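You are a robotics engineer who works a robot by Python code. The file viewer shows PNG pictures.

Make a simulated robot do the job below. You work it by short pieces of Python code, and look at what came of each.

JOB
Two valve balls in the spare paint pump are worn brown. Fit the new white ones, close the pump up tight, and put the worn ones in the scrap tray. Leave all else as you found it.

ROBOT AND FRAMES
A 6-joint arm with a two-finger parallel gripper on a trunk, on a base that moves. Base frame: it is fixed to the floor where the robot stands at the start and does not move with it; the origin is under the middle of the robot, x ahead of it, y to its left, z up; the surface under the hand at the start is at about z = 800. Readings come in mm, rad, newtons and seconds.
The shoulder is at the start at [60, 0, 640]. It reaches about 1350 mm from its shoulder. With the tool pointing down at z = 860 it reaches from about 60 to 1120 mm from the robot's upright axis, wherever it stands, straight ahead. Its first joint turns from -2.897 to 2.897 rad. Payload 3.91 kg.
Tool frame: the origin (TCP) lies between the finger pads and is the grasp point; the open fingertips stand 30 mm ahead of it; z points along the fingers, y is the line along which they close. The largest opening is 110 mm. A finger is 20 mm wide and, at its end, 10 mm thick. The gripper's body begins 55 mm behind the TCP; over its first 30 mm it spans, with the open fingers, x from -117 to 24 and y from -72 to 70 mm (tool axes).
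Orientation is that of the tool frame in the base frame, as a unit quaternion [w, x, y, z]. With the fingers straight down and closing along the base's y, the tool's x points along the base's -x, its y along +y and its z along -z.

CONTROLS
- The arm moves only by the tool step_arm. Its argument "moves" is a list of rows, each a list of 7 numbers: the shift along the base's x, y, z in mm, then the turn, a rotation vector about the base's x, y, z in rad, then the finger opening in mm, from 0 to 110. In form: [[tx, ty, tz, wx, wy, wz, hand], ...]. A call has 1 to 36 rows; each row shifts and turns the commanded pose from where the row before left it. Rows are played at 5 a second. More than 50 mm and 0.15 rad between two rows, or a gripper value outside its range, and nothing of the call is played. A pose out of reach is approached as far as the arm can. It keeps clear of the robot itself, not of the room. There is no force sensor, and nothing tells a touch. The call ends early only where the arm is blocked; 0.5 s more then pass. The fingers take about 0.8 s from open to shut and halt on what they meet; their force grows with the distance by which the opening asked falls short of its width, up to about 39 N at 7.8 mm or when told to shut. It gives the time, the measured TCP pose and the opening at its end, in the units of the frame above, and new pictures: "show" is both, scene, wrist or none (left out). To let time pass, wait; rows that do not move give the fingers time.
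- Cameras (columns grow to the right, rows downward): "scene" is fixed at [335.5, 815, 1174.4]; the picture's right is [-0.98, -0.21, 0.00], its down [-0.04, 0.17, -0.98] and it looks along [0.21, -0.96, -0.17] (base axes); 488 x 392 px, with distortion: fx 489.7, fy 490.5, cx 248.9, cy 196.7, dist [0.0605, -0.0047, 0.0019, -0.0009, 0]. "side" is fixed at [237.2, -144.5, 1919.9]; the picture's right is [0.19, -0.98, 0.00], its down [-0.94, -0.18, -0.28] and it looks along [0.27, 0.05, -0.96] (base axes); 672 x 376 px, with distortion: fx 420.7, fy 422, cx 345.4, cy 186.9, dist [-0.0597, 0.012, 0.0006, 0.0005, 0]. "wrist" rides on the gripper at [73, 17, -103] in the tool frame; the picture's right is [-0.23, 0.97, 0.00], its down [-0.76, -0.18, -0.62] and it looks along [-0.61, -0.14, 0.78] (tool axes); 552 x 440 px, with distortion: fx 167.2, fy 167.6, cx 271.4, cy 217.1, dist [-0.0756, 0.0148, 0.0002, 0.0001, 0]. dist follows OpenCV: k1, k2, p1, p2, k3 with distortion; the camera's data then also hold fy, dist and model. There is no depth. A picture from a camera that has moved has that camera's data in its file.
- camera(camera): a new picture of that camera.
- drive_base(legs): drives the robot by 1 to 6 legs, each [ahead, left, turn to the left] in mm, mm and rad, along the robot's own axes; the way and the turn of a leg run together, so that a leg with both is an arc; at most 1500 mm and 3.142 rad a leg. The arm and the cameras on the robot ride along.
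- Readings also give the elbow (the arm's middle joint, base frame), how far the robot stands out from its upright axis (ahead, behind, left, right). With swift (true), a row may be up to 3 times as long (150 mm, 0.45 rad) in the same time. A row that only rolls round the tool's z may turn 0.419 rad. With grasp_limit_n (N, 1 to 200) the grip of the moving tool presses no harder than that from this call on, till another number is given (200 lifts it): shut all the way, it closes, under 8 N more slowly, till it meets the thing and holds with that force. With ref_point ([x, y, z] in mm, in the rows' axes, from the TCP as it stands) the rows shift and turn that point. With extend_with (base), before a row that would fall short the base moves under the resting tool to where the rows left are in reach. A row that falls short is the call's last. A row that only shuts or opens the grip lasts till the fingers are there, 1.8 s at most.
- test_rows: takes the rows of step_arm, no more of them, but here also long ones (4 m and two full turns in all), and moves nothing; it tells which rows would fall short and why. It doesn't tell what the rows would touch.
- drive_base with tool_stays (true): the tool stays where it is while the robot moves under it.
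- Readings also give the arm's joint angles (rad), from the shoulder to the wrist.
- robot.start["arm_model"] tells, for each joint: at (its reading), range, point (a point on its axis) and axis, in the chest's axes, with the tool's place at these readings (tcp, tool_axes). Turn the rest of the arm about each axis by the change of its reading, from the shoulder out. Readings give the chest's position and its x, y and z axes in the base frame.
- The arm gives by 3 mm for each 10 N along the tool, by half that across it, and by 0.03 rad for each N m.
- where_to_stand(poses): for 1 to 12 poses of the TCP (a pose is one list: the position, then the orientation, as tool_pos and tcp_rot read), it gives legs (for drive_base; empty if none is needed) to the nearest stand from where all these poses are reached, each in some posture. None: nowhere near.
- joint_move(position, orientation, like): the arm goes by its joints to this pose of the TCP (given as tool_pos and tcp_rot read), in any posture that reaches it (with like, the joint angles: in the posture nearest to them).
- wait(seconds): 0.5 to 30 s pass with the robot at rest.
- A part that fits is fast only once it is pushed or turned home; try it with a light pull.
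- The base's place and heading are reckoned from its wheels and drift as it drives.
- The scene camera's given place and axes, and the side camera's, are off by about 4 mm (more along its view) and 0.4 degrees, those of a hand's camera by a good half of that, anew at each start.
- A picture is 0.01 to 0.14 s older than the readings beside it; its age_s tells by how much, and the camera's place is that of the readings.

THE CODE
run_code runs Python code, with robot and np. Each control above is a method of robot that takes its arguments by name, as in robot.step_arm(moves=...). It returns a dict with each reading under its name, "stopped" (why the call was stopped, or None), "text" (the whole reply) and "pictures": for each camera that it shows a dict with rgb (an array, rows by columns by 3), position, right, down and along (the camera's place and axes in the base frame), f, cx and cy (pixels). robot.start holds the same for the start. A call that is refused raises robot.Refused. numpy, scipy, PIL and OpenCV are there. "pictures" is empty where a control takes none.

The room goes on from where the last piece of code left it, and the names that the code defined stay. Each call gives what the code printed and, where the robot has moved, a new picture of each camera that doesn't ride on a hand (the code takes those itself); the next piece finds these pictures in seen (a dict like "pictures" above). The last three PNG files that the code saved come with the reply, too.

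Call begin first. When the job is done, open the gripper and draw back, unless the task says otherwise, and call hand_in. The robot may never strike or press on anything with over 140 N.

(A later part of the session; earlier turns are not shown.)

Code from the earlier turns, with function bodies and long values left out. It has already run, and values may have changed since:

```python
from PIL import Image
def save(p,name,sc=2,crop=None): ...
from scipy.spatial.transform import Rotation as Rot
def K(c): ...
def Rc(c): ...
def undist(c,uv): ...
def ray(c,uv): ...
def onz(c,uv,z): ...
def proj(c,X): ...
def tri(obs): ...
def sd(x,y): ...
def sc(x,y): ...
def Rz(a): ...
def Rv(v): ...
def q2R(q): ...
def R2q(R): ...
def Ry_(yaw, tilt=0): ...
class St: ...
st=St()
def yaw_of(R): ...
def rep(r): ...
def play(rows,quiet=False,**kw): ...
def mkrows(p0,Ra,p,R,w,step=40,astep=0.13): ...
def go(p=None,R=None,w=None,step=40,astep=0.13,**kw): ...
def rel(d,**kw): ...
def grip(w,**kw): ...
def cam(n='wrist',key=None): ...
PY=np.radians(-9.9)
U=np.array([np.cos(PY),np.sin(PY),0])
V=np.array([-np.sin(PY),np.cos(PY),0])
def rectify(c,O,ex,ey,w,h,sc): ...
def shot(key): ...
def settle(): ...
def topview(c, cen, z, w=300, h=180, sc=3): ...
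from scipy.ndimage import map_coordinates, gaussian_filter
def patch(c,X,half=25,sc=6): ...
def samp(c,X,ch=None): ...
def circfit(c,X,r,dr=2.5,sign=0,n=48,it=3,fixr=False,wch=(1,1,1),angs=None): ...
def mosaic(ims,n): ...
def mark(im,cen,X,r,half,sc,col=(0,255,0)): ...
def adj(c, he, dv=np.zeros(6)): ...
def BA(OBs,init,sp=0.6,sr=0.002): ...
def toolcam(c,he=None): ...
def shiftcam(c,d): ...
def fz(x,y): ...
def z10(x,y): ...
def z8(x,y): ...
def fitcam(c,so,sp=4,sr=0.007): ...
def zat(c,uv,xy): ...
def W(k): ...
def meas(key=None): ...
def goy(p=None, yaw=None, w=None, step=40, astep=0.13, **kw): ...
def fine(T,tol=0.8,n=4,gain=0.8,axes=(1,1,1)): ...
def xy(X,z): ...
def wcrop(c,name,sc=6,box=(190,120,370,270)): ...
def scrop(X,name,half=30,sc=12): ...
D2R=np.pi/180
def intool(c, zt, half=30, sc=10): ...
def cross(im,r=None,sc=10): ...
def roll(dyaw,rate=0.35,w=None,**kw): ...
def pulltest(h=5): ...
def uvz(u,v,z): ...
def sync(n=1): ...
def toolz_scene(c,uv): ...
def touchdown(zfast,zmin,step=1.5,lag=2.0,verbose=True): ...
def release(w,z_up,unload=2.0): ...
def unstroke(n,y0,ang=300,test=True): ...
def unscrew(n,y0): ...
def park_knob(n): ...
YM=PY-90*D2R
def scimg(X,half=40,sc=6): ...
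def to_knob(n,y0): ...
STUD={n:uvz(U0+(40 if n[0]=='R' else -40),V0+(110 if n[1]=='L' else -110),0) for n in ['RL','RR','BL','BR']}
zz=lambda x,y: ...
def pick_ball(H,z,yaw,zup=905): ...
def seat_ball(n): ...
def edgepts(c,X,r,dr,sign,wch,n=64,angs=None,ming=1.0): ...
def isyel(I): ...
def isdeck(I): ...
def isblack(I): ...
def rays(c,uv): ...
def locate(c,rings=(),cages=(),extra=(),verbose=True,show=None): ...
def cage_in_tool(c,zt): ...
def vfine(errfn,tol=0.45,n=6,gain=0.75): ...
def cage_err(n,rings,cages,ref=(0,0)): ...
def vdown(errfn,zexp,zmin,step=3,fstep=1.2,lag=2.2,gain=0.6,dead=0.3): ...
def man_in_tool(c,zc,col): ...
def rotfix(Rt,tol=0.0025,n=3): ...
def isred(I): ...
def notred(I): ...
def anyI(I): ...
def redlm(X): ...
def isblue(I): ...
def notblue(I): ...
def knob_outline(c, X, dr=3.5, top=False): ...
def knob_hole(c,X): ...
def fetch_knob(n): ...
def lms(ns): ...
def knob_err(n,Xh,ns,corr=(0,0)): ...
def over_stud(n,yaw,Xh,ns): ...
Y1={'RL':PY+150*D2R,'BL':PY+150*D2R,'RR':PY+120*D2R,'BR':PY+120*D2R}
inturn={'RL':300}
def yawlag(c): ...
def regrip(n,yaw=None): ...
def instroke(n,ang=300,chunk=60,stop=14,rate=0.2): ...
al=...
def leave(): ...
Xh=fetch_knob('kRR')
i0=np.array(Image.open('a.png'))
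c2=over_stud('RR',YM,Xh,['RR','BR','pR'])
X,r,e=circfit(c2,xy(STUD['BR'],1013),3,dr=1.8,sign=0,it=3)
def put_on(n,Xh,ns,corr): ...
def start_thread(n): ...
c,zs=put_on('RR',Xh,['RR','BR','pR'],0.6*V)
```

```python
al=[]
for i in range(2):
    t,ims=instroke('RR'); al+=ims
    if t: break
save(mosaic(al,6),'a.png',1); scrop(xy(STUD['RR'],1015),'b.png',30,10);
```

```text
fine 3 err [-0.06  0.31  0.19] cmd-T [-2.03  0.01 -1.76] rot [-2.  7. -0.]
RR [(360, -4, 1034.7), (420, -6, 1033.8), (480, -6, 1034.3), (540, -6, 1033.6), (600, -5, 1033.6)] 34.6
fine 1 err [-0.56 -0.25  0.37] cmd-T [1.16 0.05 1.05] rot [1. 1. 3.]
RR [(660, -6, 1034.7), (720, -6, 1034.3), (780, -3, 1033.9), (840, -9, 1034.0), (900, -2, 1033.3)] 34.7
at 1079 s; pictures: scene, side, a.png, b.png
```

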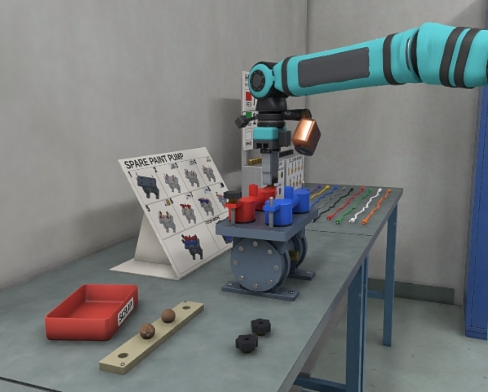

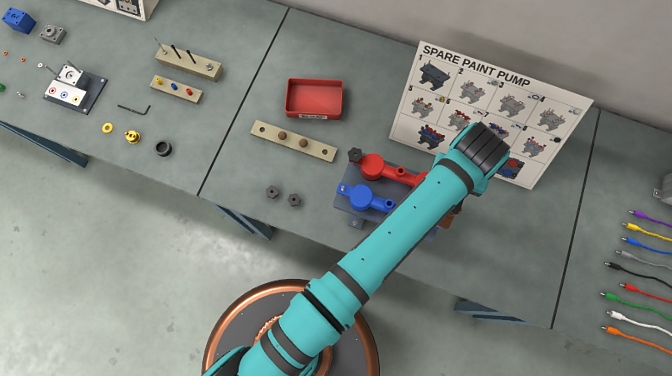

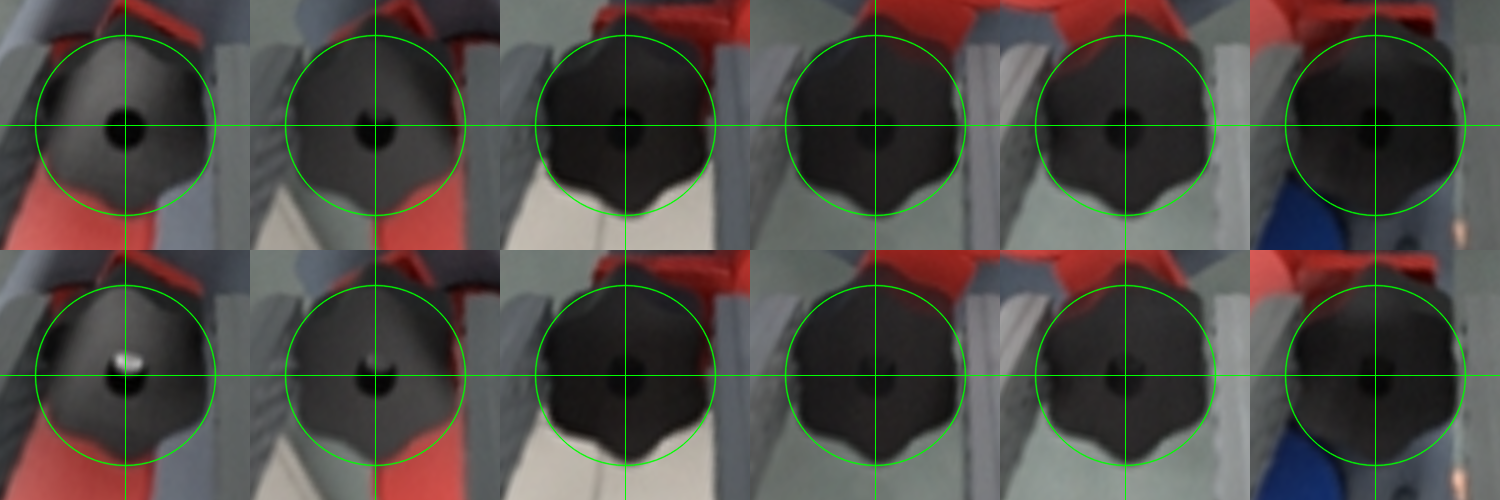

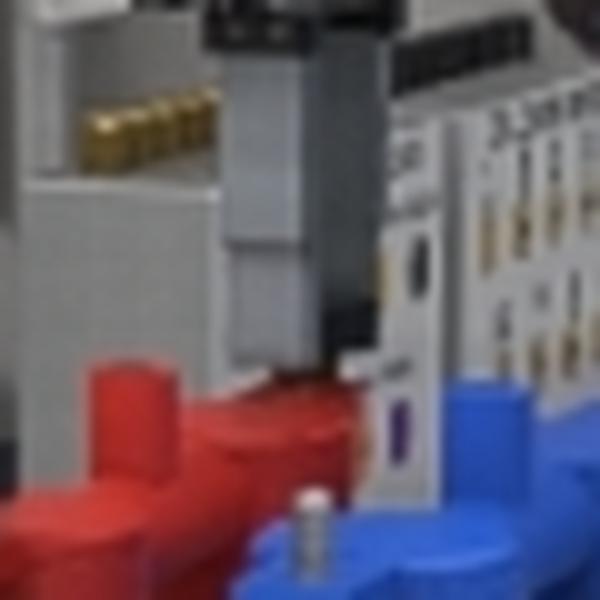

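```python
al=[]
t,ims=instroke('RR',chunk=30,stop=9); al+=ims
save(mosaic(al,6),'a.png',1); scrop(xy(STUD['RR'],1015),'b.png',30,10);
```

```text
fine 4 err [0.79 0.32 0.21] cmd-T [-2.43  1.18  0.69] rot [-2.  7. -1.]
RR [(930, 0, 1034.1), (960, -2, 1033.4), (990, 0, 1033.4), (1020, 1, 1033.4), (1050, 2, 1033.2), (1080, 2, 1033.2), (1110, -1, 1032.4), (1140, 1, 1033.6), (1170, -3, 1032.8), (1200, 1, 1033.2)] 34.9
at 1098 s; pictures: scene, side, a.png, b.png
```

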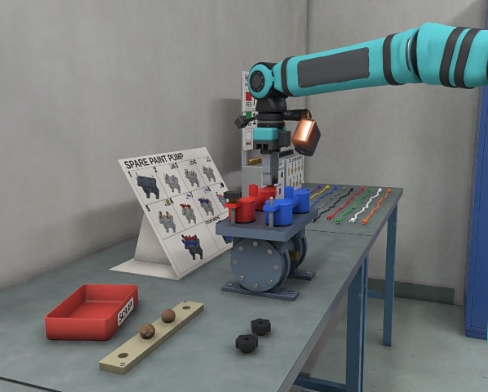

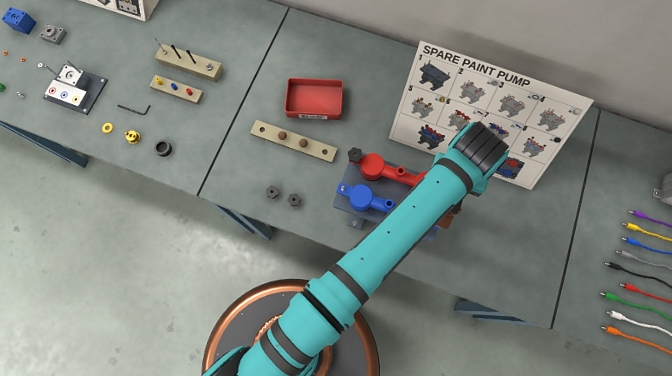

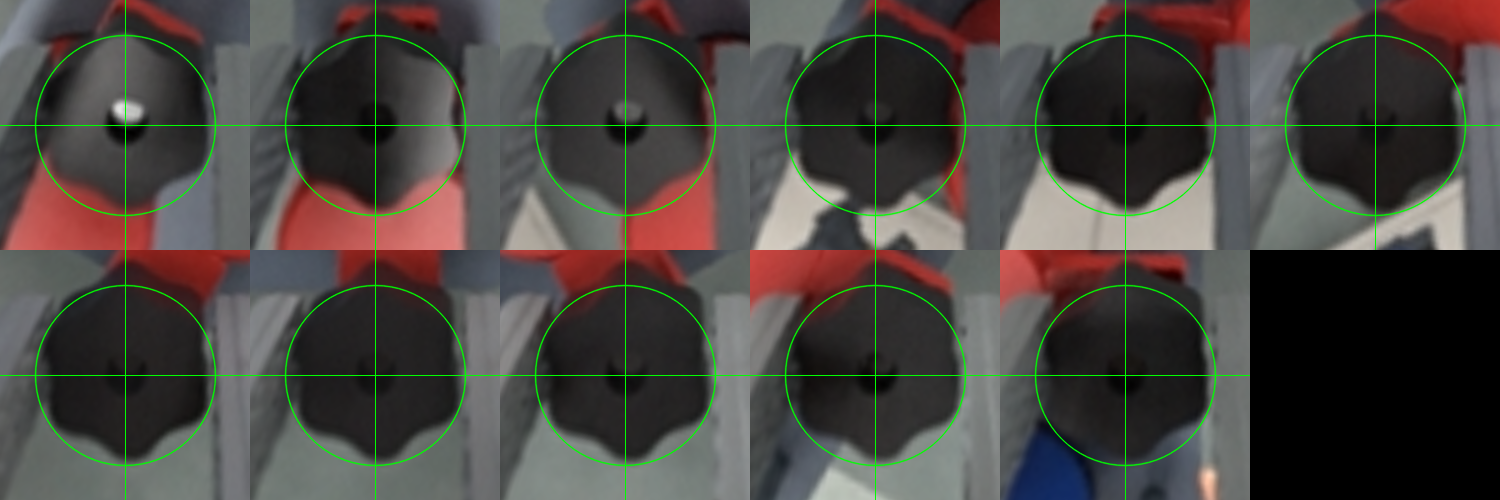

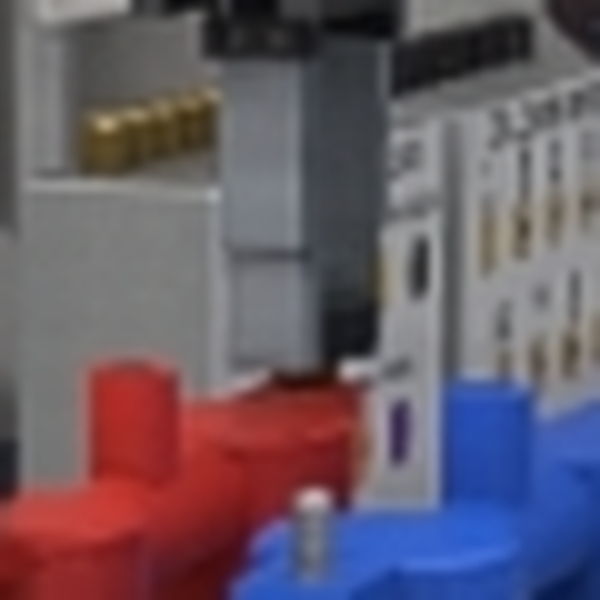

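```python
def to_set(n):
    goy(xy(STUD[n],1085),Y1[n],50,quiet=True); c=fine(xy(STUD[n],1080),tol=1.3,n=2); sync(); goy(xy(STUD[n],1036),step=15,quiet=True)
leave(); to_set('RL')
al=[]
t,ims=instroke('RL',chunk=60,stop=10); al+=ims
if not t:
    t,ims=instroke('RL',chunk=30,stop=10,rate=0.13); al+=ims
save(mosaic(al,6),'a.png',1); scrop(xy(STUD['RL'],1015),'b.png',30,10);
```

```text
fine 2 err [-0.13 -0.61  0.31] cmd-T [-1.31 -0.02 -0.45] rot [-4.  2. -3.]
code17:4: RuntimeWarning: invalid value encountered in scalar divide
  try: r=play([[0,0,0,0,0,dyaw/n,w]]*n,**kw)
fine 2 err [-0.23  0.62  0.7 ] cmd-T [-1.17 -0.34  0.86] rot [-3.  5. -3.]
RL [(960, -3, 1033.1), (1020, 0, 1033.1), (1080, -1, 1032.7), (1140, -1, 1032.2), (1200, 0, 1032.2)] 34.5
fine 4 err [1.01 0.37 0.12] cmd-T [ 2.05  0.11 -0.13] rot [ 1.  2. -2.]
RL [(1230, 0, 1032.0), (1260, -1, 1031.4), (1290, 0, 1031.4), (1320, -2, 1030.5), (1350, -3, 1030.3), (1380, -1, 1031.1), (1410, 0, 1030.8), (1440, -1, 1030.8), (1470, 4, 1031.5), (1500, 2, 1030.4)] 35.0
at 1150 s; pictures: scene, side, a.png, b.png
```

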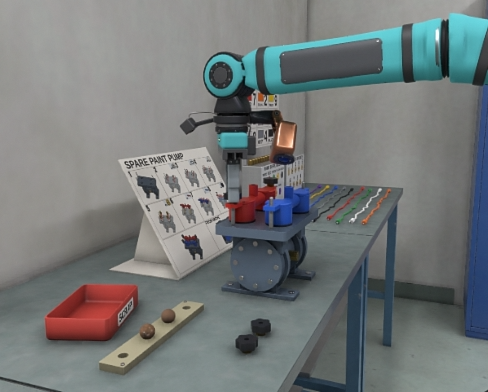

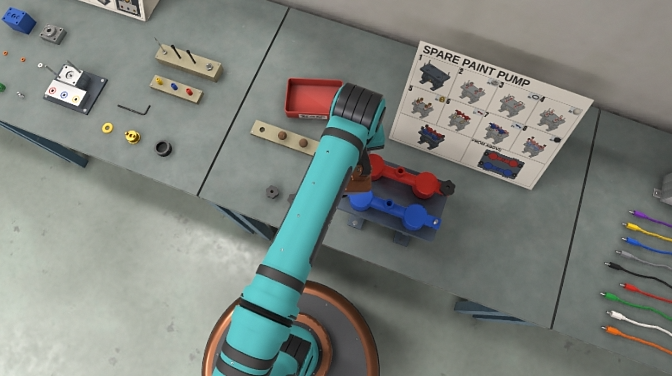

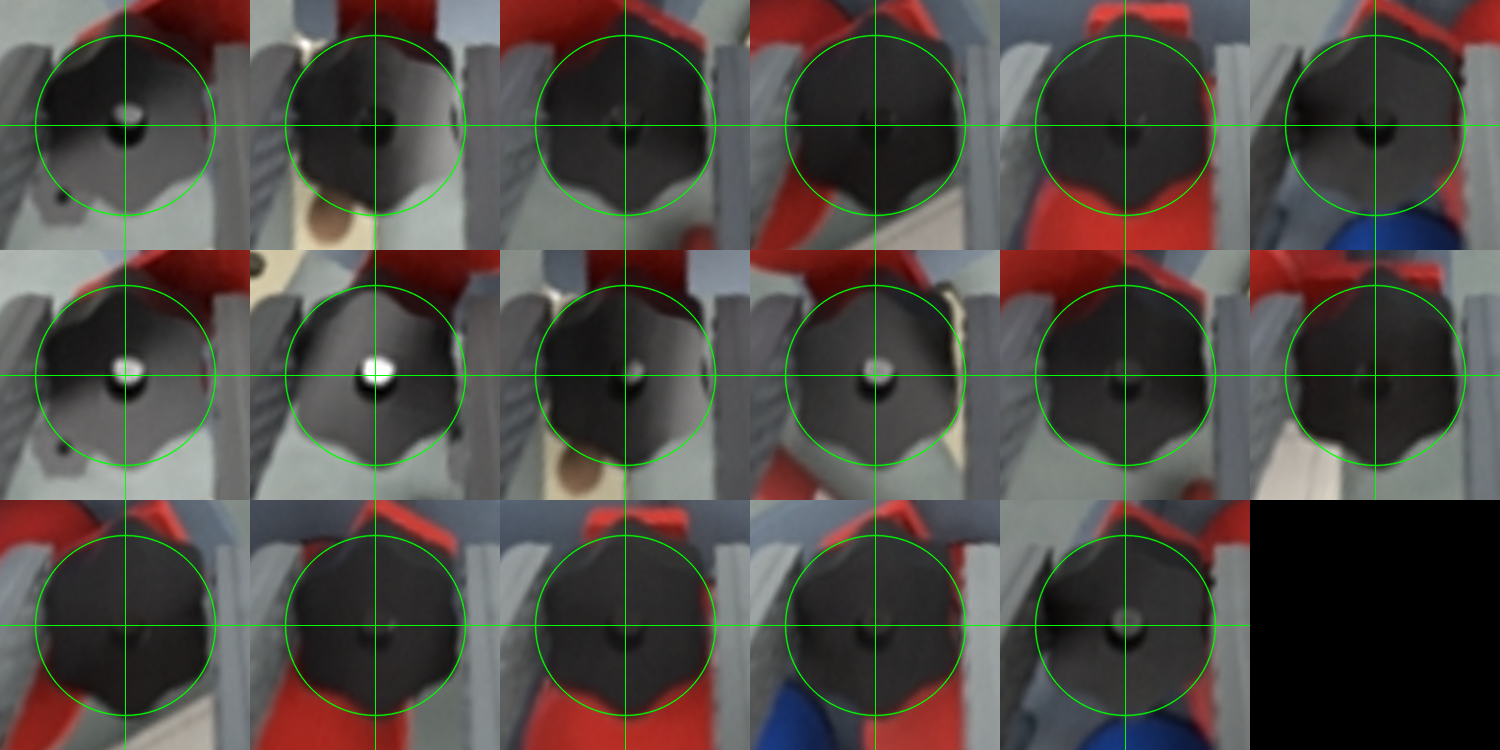

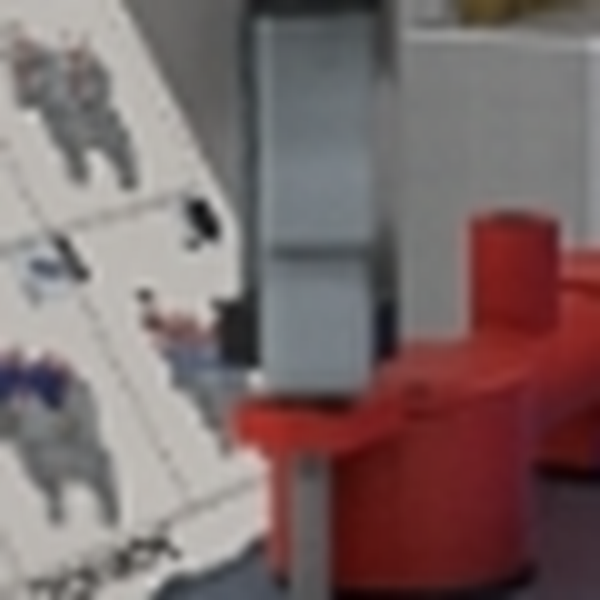

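```python
_roll=roll
def roll(dyaw,rate=0.35,w=None,**kw):
    if abs(dyaw)<1e-4: return st.last
    return _roll(dyaw,rate,w,**kw)
al=[]
t,ims=instroke('RL',ang=120,chunk=15,stop=16,rate=0.07); al+=ims
save(mosaic(al,5),'a.png',1); scrop(xy(STUD['RL'],1015),'b.png',30,10);
```

```text
fine 2 err [-0.35 -0.32 -0.65] cmd-T [0.27 1.05 0.68] rot [4. 4. 0.]
RL [(1515, 12, 1030.7), (1530, 12, 1031.2), (1545, 14, 1030.7), (1560, 13, 1030.5), (1575, 16, 1031.1)] 33.5
at 1164 s; pictures: scene, side, a.png, b.png
```

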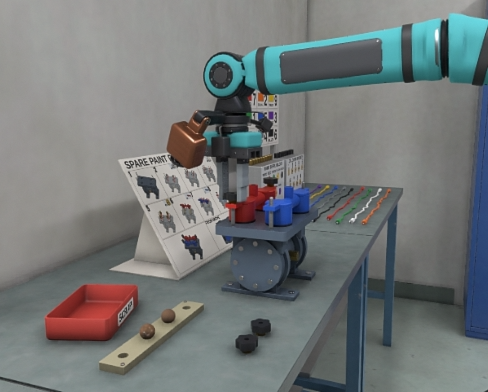

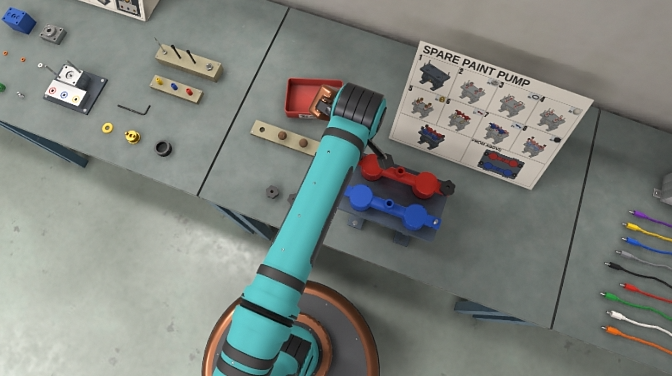

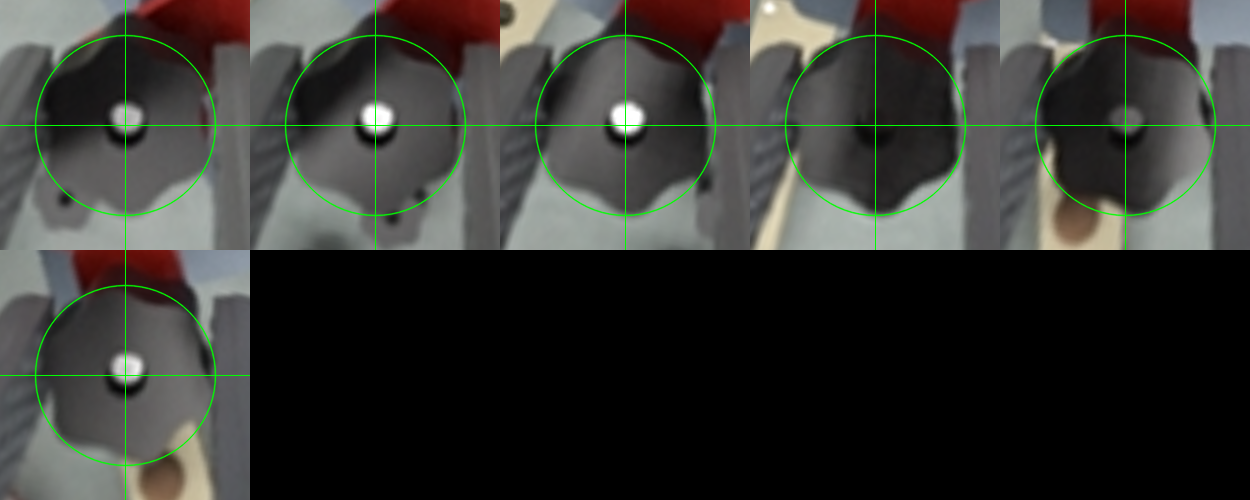

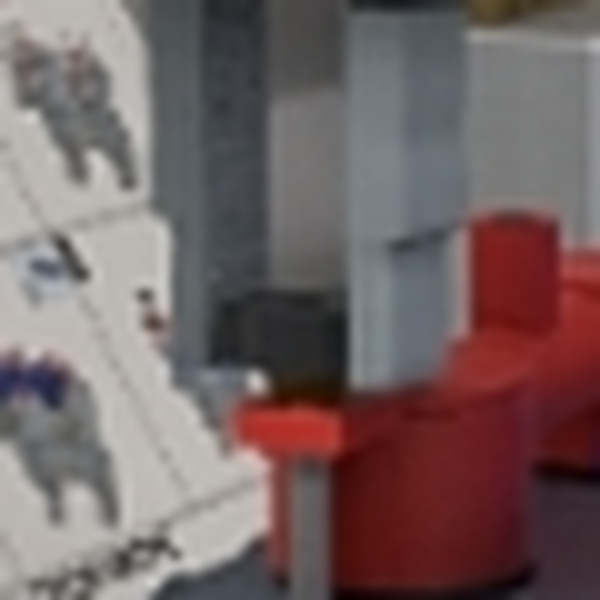

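```python
leave(); to_set('RR')
al=[]
t,ims=instroke('RR',ang=270,chunk=30,stop=10,rate=0.13); al+=ims
save(mosaic(al,5),'a.png',1); scrop(xy(STUD['RR'],1015),'b.png',30,10);
```

```text
fine 1 err [ 0.26 -0.33 -0.56] cmd-T [ 0.69 -1.18  1.1 ] rot [ 1.  7. -2.]
fine 1 err [-0.19  0.05  0.44] cmd-T [-1.08  2.51  0.35] rot [ 1.  7. -1.]
RR [(1230, 2, 1033.1), (1260, 1, 1032.7), (1290, 5, 1032.9), (1320, 0, 1032.5), (1350, 1, 1032.5), (1380, 3, 1032.3), (1410, 4, 1033.0), (1440, 6, 1032.4), (1470, 9, 1032.8)] 33.8
at 1188 s; pictures: scene, side, a.png, b.png
```

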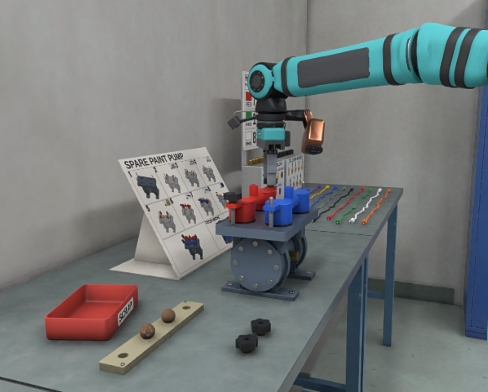

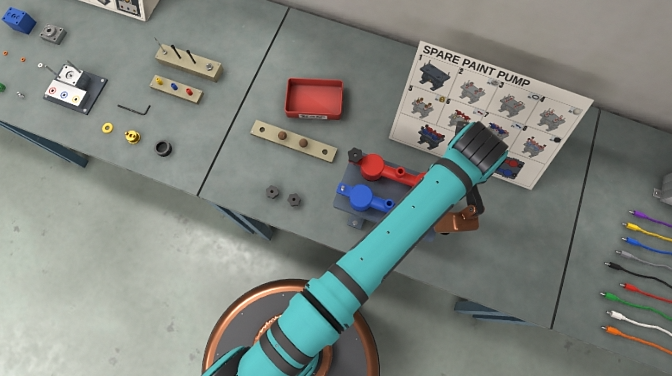

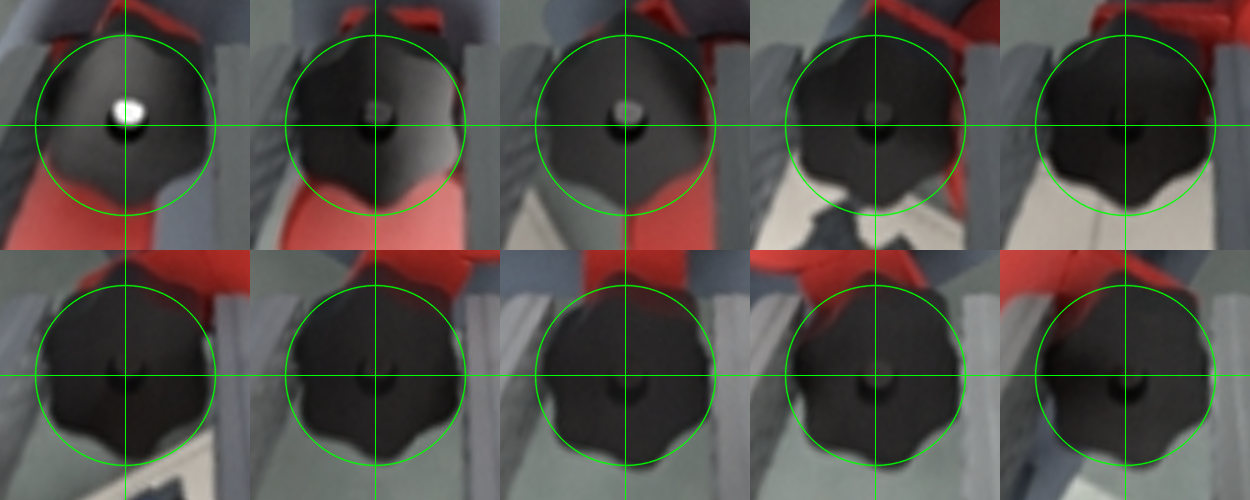

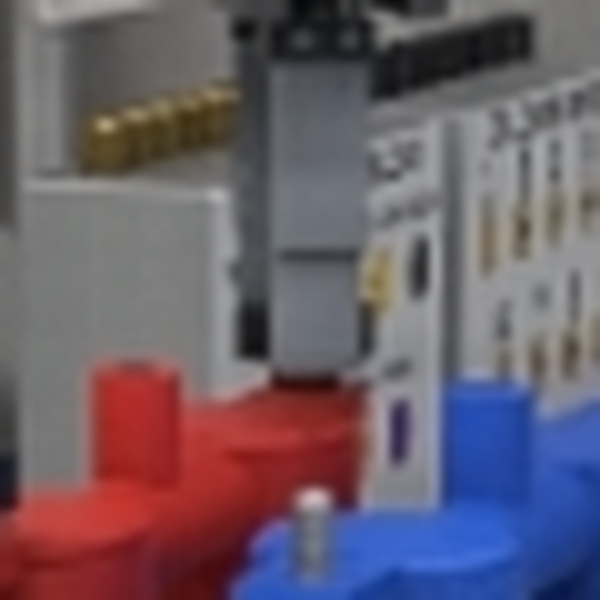

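```python
def kphase(c):
    t=toolcam(c); zt=c['tp'][2]-1017.5
    th=np.radians(np.arange(125,236,2.)); D=np.c_[np.cos(th),np.sin(th),0*th]; rs=np.linspace(12.5,21,52)
    I=samp(t,np.array([0,0,zt])+D[:,None,:]*rs[None,:,None]); dev=np.linalg.norm(I-I[:,:4].mean(1)[:,None,:],axis=2)
    g=np.linalg.norm(np.gradient(I,axis=1),axis=2); g=g*np.exp(-((rs-16.5)/4)**2)
    best=None
    for ph in np.arange(-30,30,1.):
        shape=15.0+2.7*(0.5+0.5*np.cos(6*(th-np.radians(ph))))**1.5
        for dx in np.arange(-2,2.01,0.33):
            rr=shape+dx*np.cos(th); j=np.clip((rr-rs[0])/(rs[1]-rs[0]),0,51); s=map_coordinates(np.sqrt(g),[np.arange(len(th)),j],order=1).mean()
            if best is None or s>best[0]: best=(s,ph,dx)
    return best[1]
def tighten(n,steps,chunk=10,fresh=True,yaw=None):
    c=regrip(n,yaw) if fresh else meas()
    p0=kphase(c); l0=yawlag(c); ims=[cross(intool(c,14.3,25,5),18,5)]; print('start phase',p0,'lag',round(l0),'w',st.last['width']); stuck=0; tot=0
    for i in range(steps):
        if st.last['joint angles'][6]+chunk*D2R>2.93: print('limit'); break
        roll(-chunk*D2R,rate=0.06,quiet=True); c=meas(); p=kphase(c); sl=((p0-p)+20)%60-20; p0=p
        tot+=chunk-sl; inturn[n]+=chunk
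        print('  phase %.0f slip %.0f knob turned %.0f lag %.0f w %.1f z %.1f'%(p,sl,tot,yawlag(c),st.last['width'],c['tp'][2]))
        ims.append(cross(intool(c,14.3,25,5),18,5))
        stuck=stuck+1 if sl>0.7*chunk else 0
        if stuck>=3: print('stuck'); break
    return ims,stuck>=3
ims,ok=tighten('RR',14,yaw=Y1['RR'])
save(mosaic(ims,5),'a.png',1)
```

```text
fine 4 err [0.39 0.11 0.85] cmd-T [ 0.55 -0.58 -0.31] rot [ 2.  3. -0.]
start phase 16.0 lag 0 w 33.8
  phase 16 slip 0 knob turned 10 lag 14 w 33.8 z 1031.8
  phase 13 slip 3 knob turned 17 lag 29 w 34.2 z 1032.4
  phase 2 slip 11 knob turned 16 lag 23 w 34.7 z 1031.0
  phase -8 slip 10 knob turned 16 lag 9 w 34.1 z 1031.6
  phase -17 slip 9 knob turned 17 lag 30 w 33.9 z 1030.9
stuck
at 1201 s; pictures: scene, side, a.png
```

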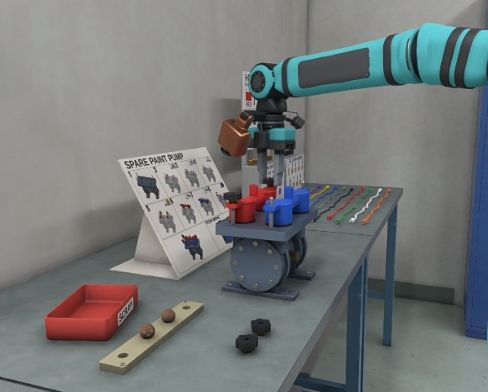

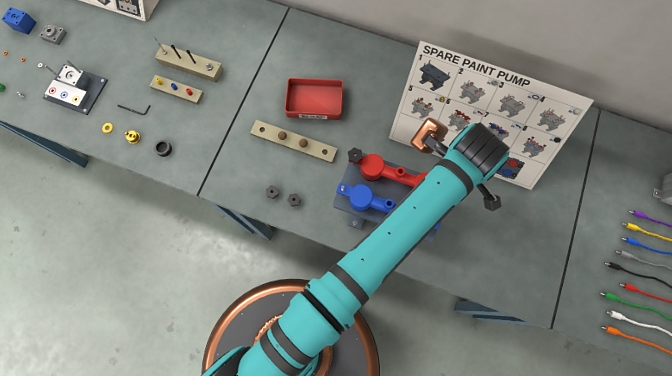

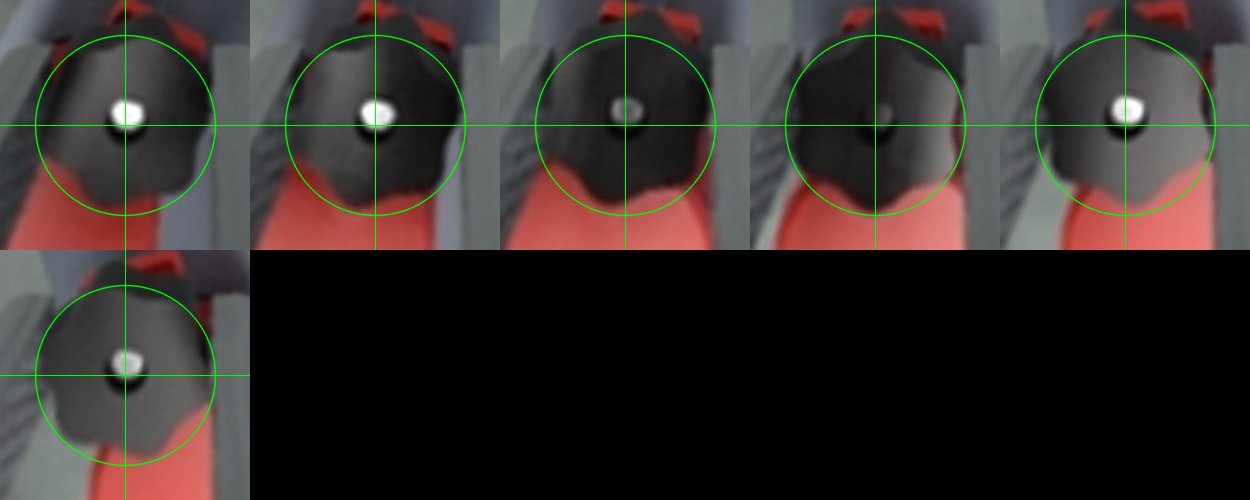

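```python
leave(); to_set('RL')
ims,ok=tighten('RL',14,yaw=PY+105*D2R)
save(mosaic(ims,5),'a.png',1)
```

```text
fine 1 err [-1.06  1.11  0.57] cmd-T [-1.01 -2.2  -0.38] rot [-4.  6. -1.]
fine 3 err [-0.3  -0.48 -0.6 ] cmd-T [-0.76  2.31  0.83] rot [3. 2. 2.]
start phase 17.0 lag 1 w 33.7
  phase 15 slip 2 knob turned 8 lag 20 w 33.9 z 1030.9
  phase 14 slip 1 knob turned 17 lag 22 w 33.9 z 1030.7
  phase 15 slip -1 knob turned 28 lag 22 w 34.0 z 1031.4
  phase 14 slip 1 knob turned 37 lag 27 w 34.0 z 1030.8
  phase 12 slip 2 knob turned 45 lag 23 w 33.9 z 1030.5
  phase 8 slip 4 knob turned 51 lag 21 w 34.5 z 1030.7
  phase -2 slip 10 knob turned 51 lag 16 w 35.3 z 1031.0
  phase -13 slip 11 knob turned 50 lag 14 w 34.0 z 1031.0
  phase -22 slip 9 knob turned 51 lag 21 w 34.3 z 1030.5
stuck
at 1223 s; pictures: scene, side, a.png
```

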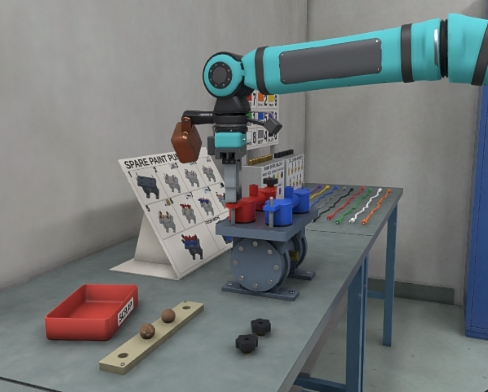

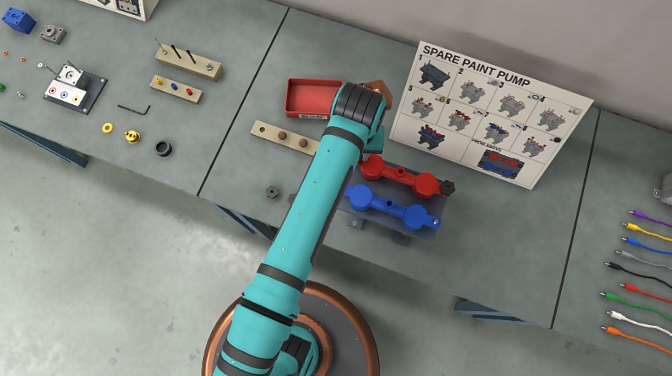

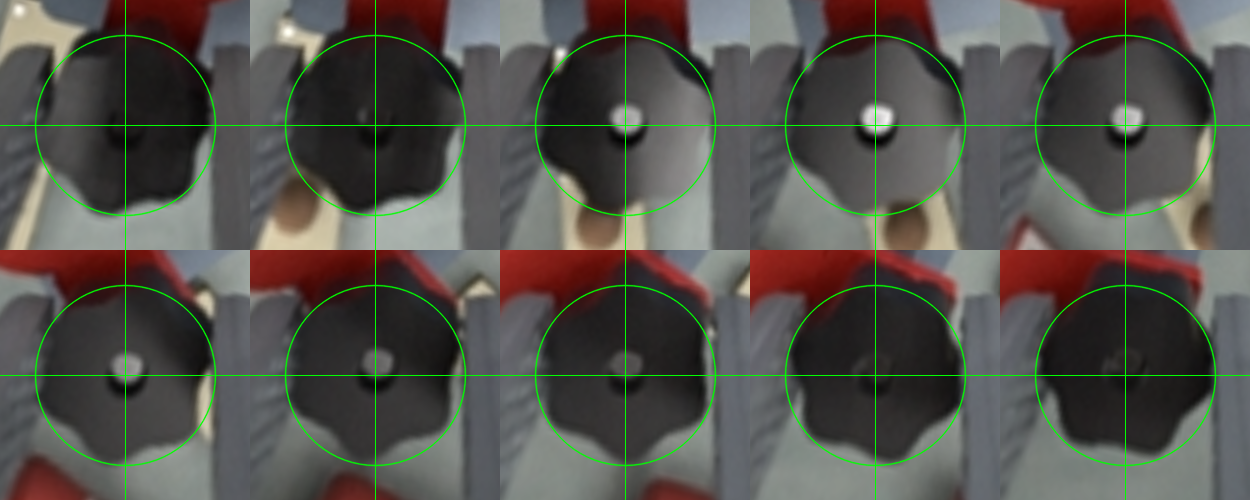

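```python
ims,ok=tighten('RL',8,fresh=False)
leave()
Xh=fetch_knob('kBL'); i0=np.array(Image.open('a.png')); save(i0,'c.png',0.6)
c2=over_stud('BL',PY+90*D2R,Xh,['BL','RL','pB'])
save(np.hstack([cross(patch(c2,xy(STUD[n],1013),12,15),3,15) for n in ['BL','RL']]),'b.png',1)
```

```text
start phase -22.0 lag 21 w 34.3
  phase 27 slip 11 knob turned -1 lag 13 w 34.8 z 1030.1
  phase 17 slip 10 knob turned -1 lag 13 w 34.1 z 1030.2
  phase 8 slip 9 knob turned 0 lag 22 w 34.5 z 1031.3
stuck
fine 1 err [-0.65 -0.06 -0.24] cmd-T [-0.7   2.24  1.96] rot [-0. -2.  3.]
fine 4 err [ 0.15  0.05 -0.23] cmd-T [-0.81 -0.86 -1.54] rot [ 1. -1.  3.]
zt 14.521900190275574 w 34.8
hole [-0.98  0.21 14.52] 3.914967533078208 0.20030459680493848
fine 2 err [0.43 0.73 0.54] cmd-T [ 0.98  0.85 -1.04] rot [4. 3. 6.]
rot [ 3.8  3.6 -0.3]
locate [-0.24 -0.99  1.35] n [46, 32, 64] rms 0.44
at 1248 s; pictures: scene, side, c.png, a.png, b.png
```

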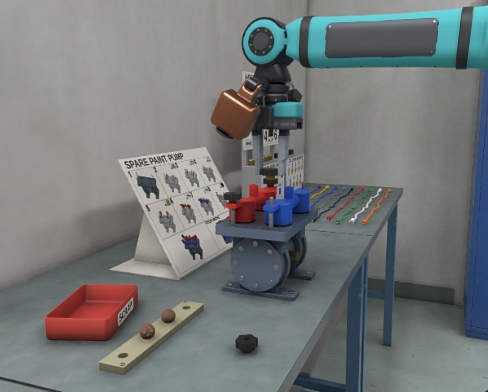

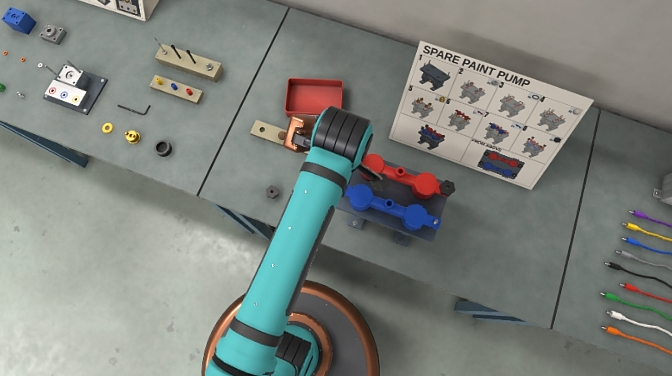

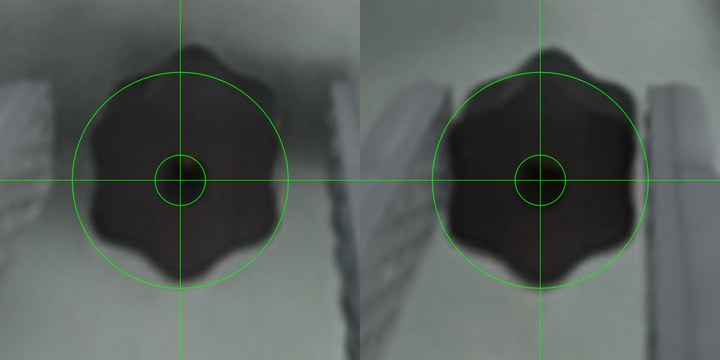

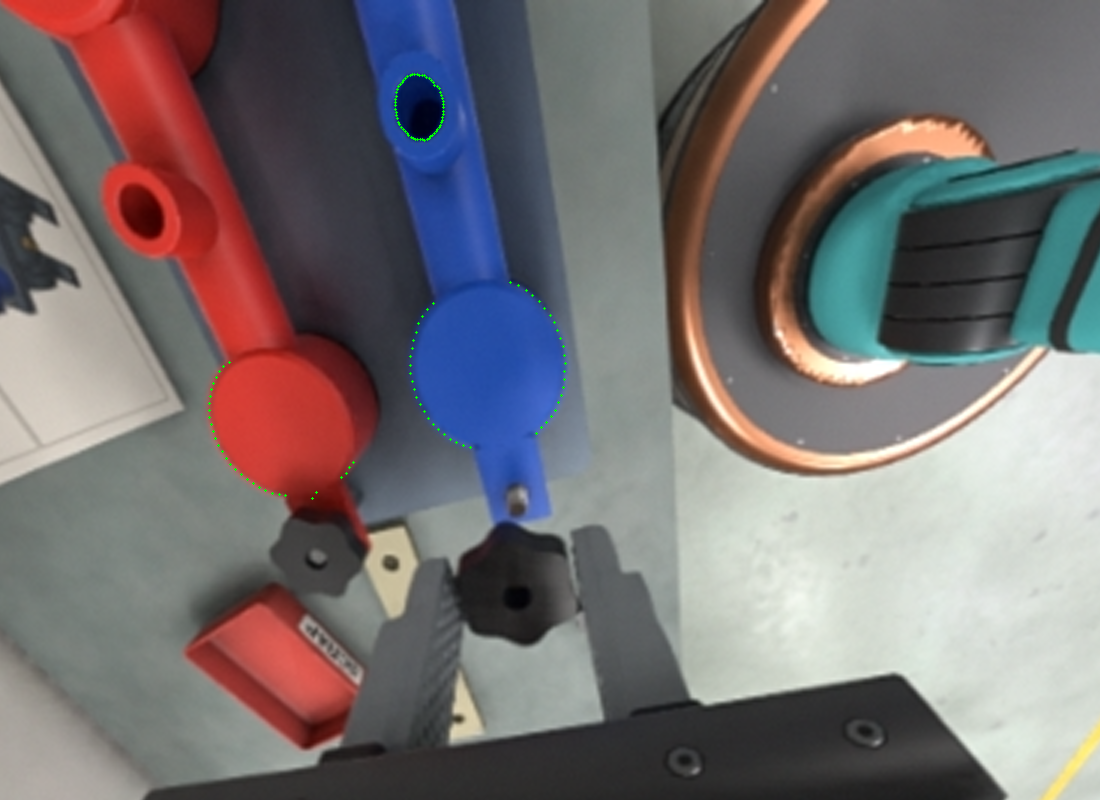

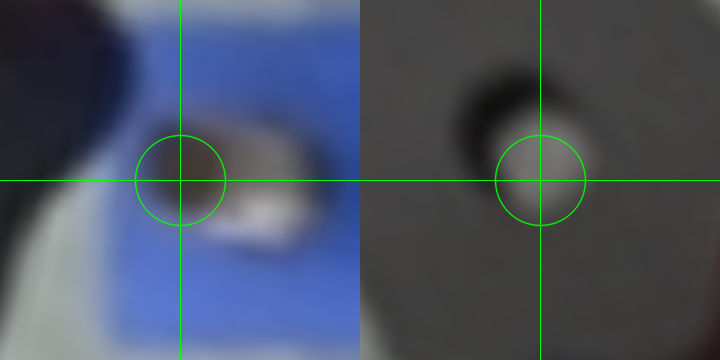

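```python
c=meas(); c2=locate(c,[],[],extra=lms(['BL','pB']))
X,r,e=circfit(c2,xy(STUD['RL'],1013),3,dr=1.8,sign=-1,it=3); print('RL stud',(X-STUD['RL'])@np.c_[U,V],r,e)
save(np.hstack([cross(patch(c2,xy(STUD[n],1013),12,15),3,15) for n in ['BL','RL']]),'b.png',1)
```

```text
locate [-0.29 -1.03  0.3 ] n [46, 64] rms 0.23
RL stud [ 0.9  -0.48] 2.9352151122696957 0.097757923408832
at 1248 s; pictures: b.png
```

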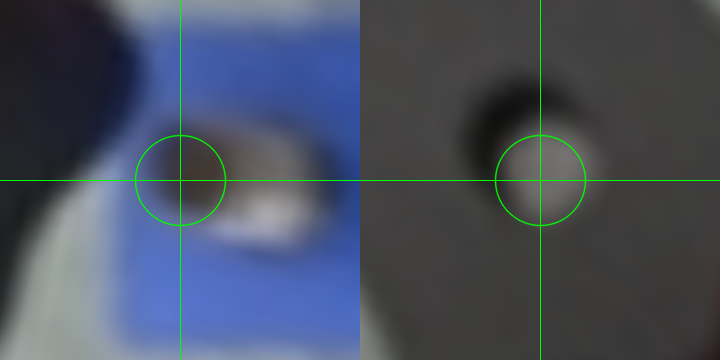

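```python
c,zs=put_on('BL',Xh,['BL','pB'],0.5*U-1.0*V)
if c['tp'][2]<zs+4: print(start_thread('BL'))
else: scrop(xy(STUD['BL'],1015),'b.png',30,10)
```

```text
vfine 2 err [-0.19 -0.12] tcp z 1056.1
[  -0.21   -1.62 1056.08]
z 1055.1 lag 0.5 [-0.37  0.5 ]
z 1053.2 lag -0.1 [-0.14 -0.85]
z 1052.5 lag 0.7 [-0.58  0.83]
z 1050.4 lag -0.1 [-0.22 -0.57]
z 1048.9 lag -0.2 [-0.43 -0.25]
z 1046.2 lag -1.2 [-0.43 -0.62]
z 1045.4 lag -0.4 [0.3  0.16]
   (on stud) [ 0.49 -0.22] z 1043.6 lag -0.4 [ 0. -0.]
   (on stud) [ 0.46 -0.53] z 1041.9 lag -0.4 [ 0. -0.]
   (on stud) [0.12 0.3 ] z 1040.3 lag -0.2 [0. 0.]
   (on stud) [ 0.04 -0.24] z 1037.6 lag -1.4 [ 0. -0.]
   (on stud) [ 0.03 -0.23] z 1037.6 lag -0.2 [ 0. -0.]
   (on stud) [ 0.04 -0.2 ] z 1037.6 lag 1.0 [ 0. -0.]
   (on stud) [ 0.04 -0.22] z 1037.6 lag 2.2 [ 0. -0.]
   (on stud) [ 0.03 -0.22] z 1037.6 lag 3.4 [ 0. -0.]
after back-turn [   0.73   -1.02 1036.65] 1035.4219001902754
[  -0.99   -0.74 1035.56] [ 0. -2. -3.] 34.7 1034.2
[  -1.49   -1.38 1035.51] [-3. -1. -5.] 34.7 1034.0
[  -0.97    1.04 1034.25] [-1.  5. -7.] 34.7 1033.8
[  -0.02    1.06 1035.9 ] [ 4.  4. -6.] 34.7 1033.5
[   0.16    0.06 1035.24] [ 4.  1. -8.] 34.7 1033.3
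pull 1035.2380655023555 0.012483089283477966
True
at 1279 s; pictures: scene, side, a.png, b.png
```

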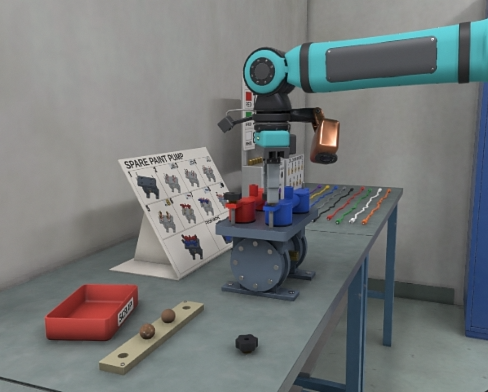

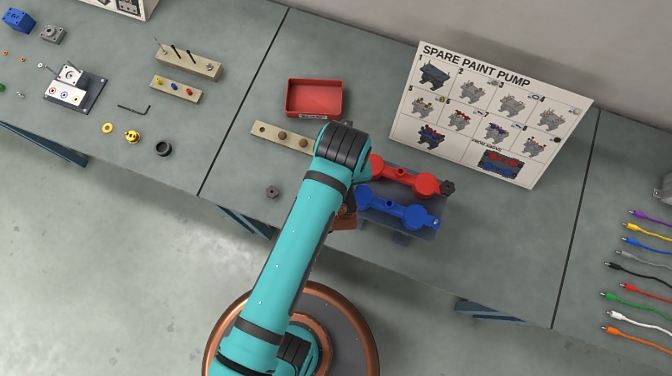

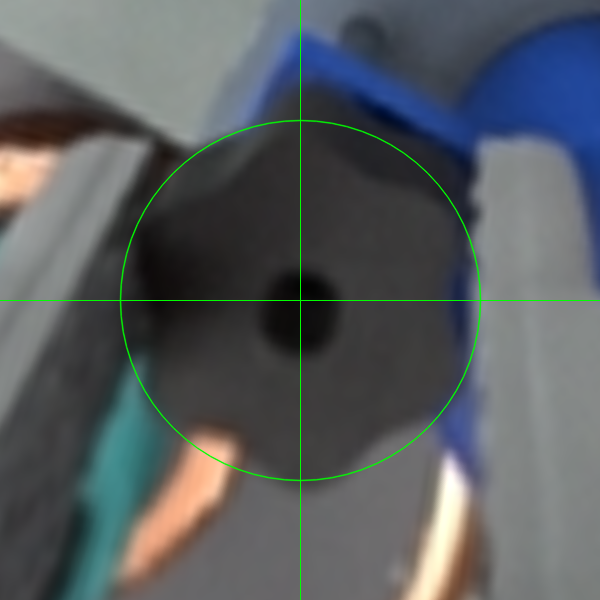

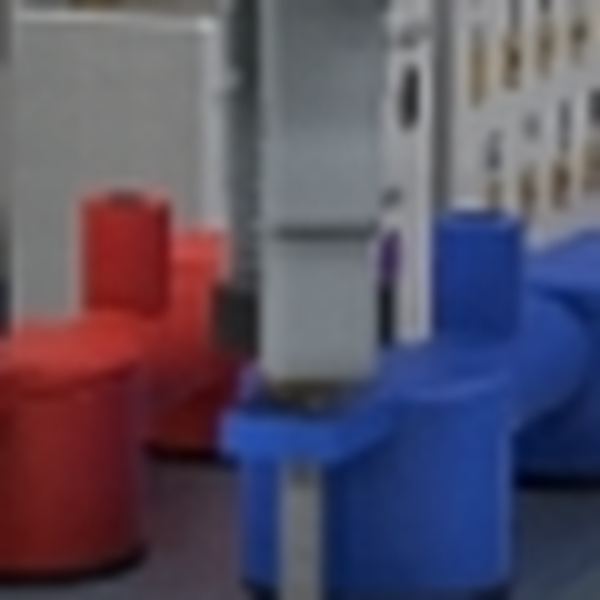

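```python
for i in range(3):
    t,ims=instroke('BL')
    if t: break
leave()
Xh=fetch_knob('kBR'); i0=np.array(Image.open('a.png')); save(i0,'c.png',0.6)
c2=over_stud('BR',YM,Xh,['BR','pB'])
X,r,e=circfit(c2,xy(STUD['RR'],1013),3,dr=1.8,sign=-1,it=3); print('RR stud',(X-STUD['RR'])@np.c_[U,V],r,e)
save(np.hstack([cross(patch(c2,xy(STUD[n],1013),12,15),3,15) for n in ['BR','RR']]),'b.png',1)
```

```text
fine 4 err [ 0.08  1.34 -0.13] cmd-T [-1.69  0.16 -0.82] rot [-1.  1. -1.]
BL [(360, 1, 1035.1), (420, 3, 1034.5), (480, 2, 1035.3), (540, 2, 1034.3), (600, 1, 1033.4)] 34.8
fine 0 err [-0.33 -0.01  0.51] cmd-T [0.08 1.34 0.11] rot [-4.  2.  3.]
BL [(660, -7, 1035.6), (720, -7, 1034.6), (780, -2, 1034.1), (840, -4, 1033.8), (900, -5, 1033.6)] 34.6
fine 1 err [ 0.14  0.64 -0.25] cmd-T [ 0.55  0.01 -0.23] rot [ 1. -3.  2.]
BL [(960, -2, 1033.2), (1020, -3, 1033.0), (1080, -3, 1032.5), (1140, -5, 1032.3), (1200, -6, 1032.6)] 34.6
fine 1 err [0.42 0.42 0.5 ] cmd-T [ 1.21  0.35 -1.99] rot [ 3.  4. -2.]
fine 2 err [ 0.48 -0.48  0.31] cmd-T [ 0.34 -0.34  0.78] rot [ 4.  3. -2.]
zt 14.224553563103427 w 34.6
hole [-0.34 -0.04 14.22] 3.93925559827455 0.3157060834228938
fine 2 err [ 0.48 -0.49 -0.81] cmd-T [ 0.79 -2.18 -1.21] rot [3. 6. 2.]
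rot [ 4.5 -2.5  2.1]
locate [ 0.05  0.59 -0.66] n [46, 64] rms 0.21
RR stud [0.37 0.05] 2.8263412868047295 0.1631460843962363
at 1351 s; pictures: scene, side, c.png, a.png, b.png
```

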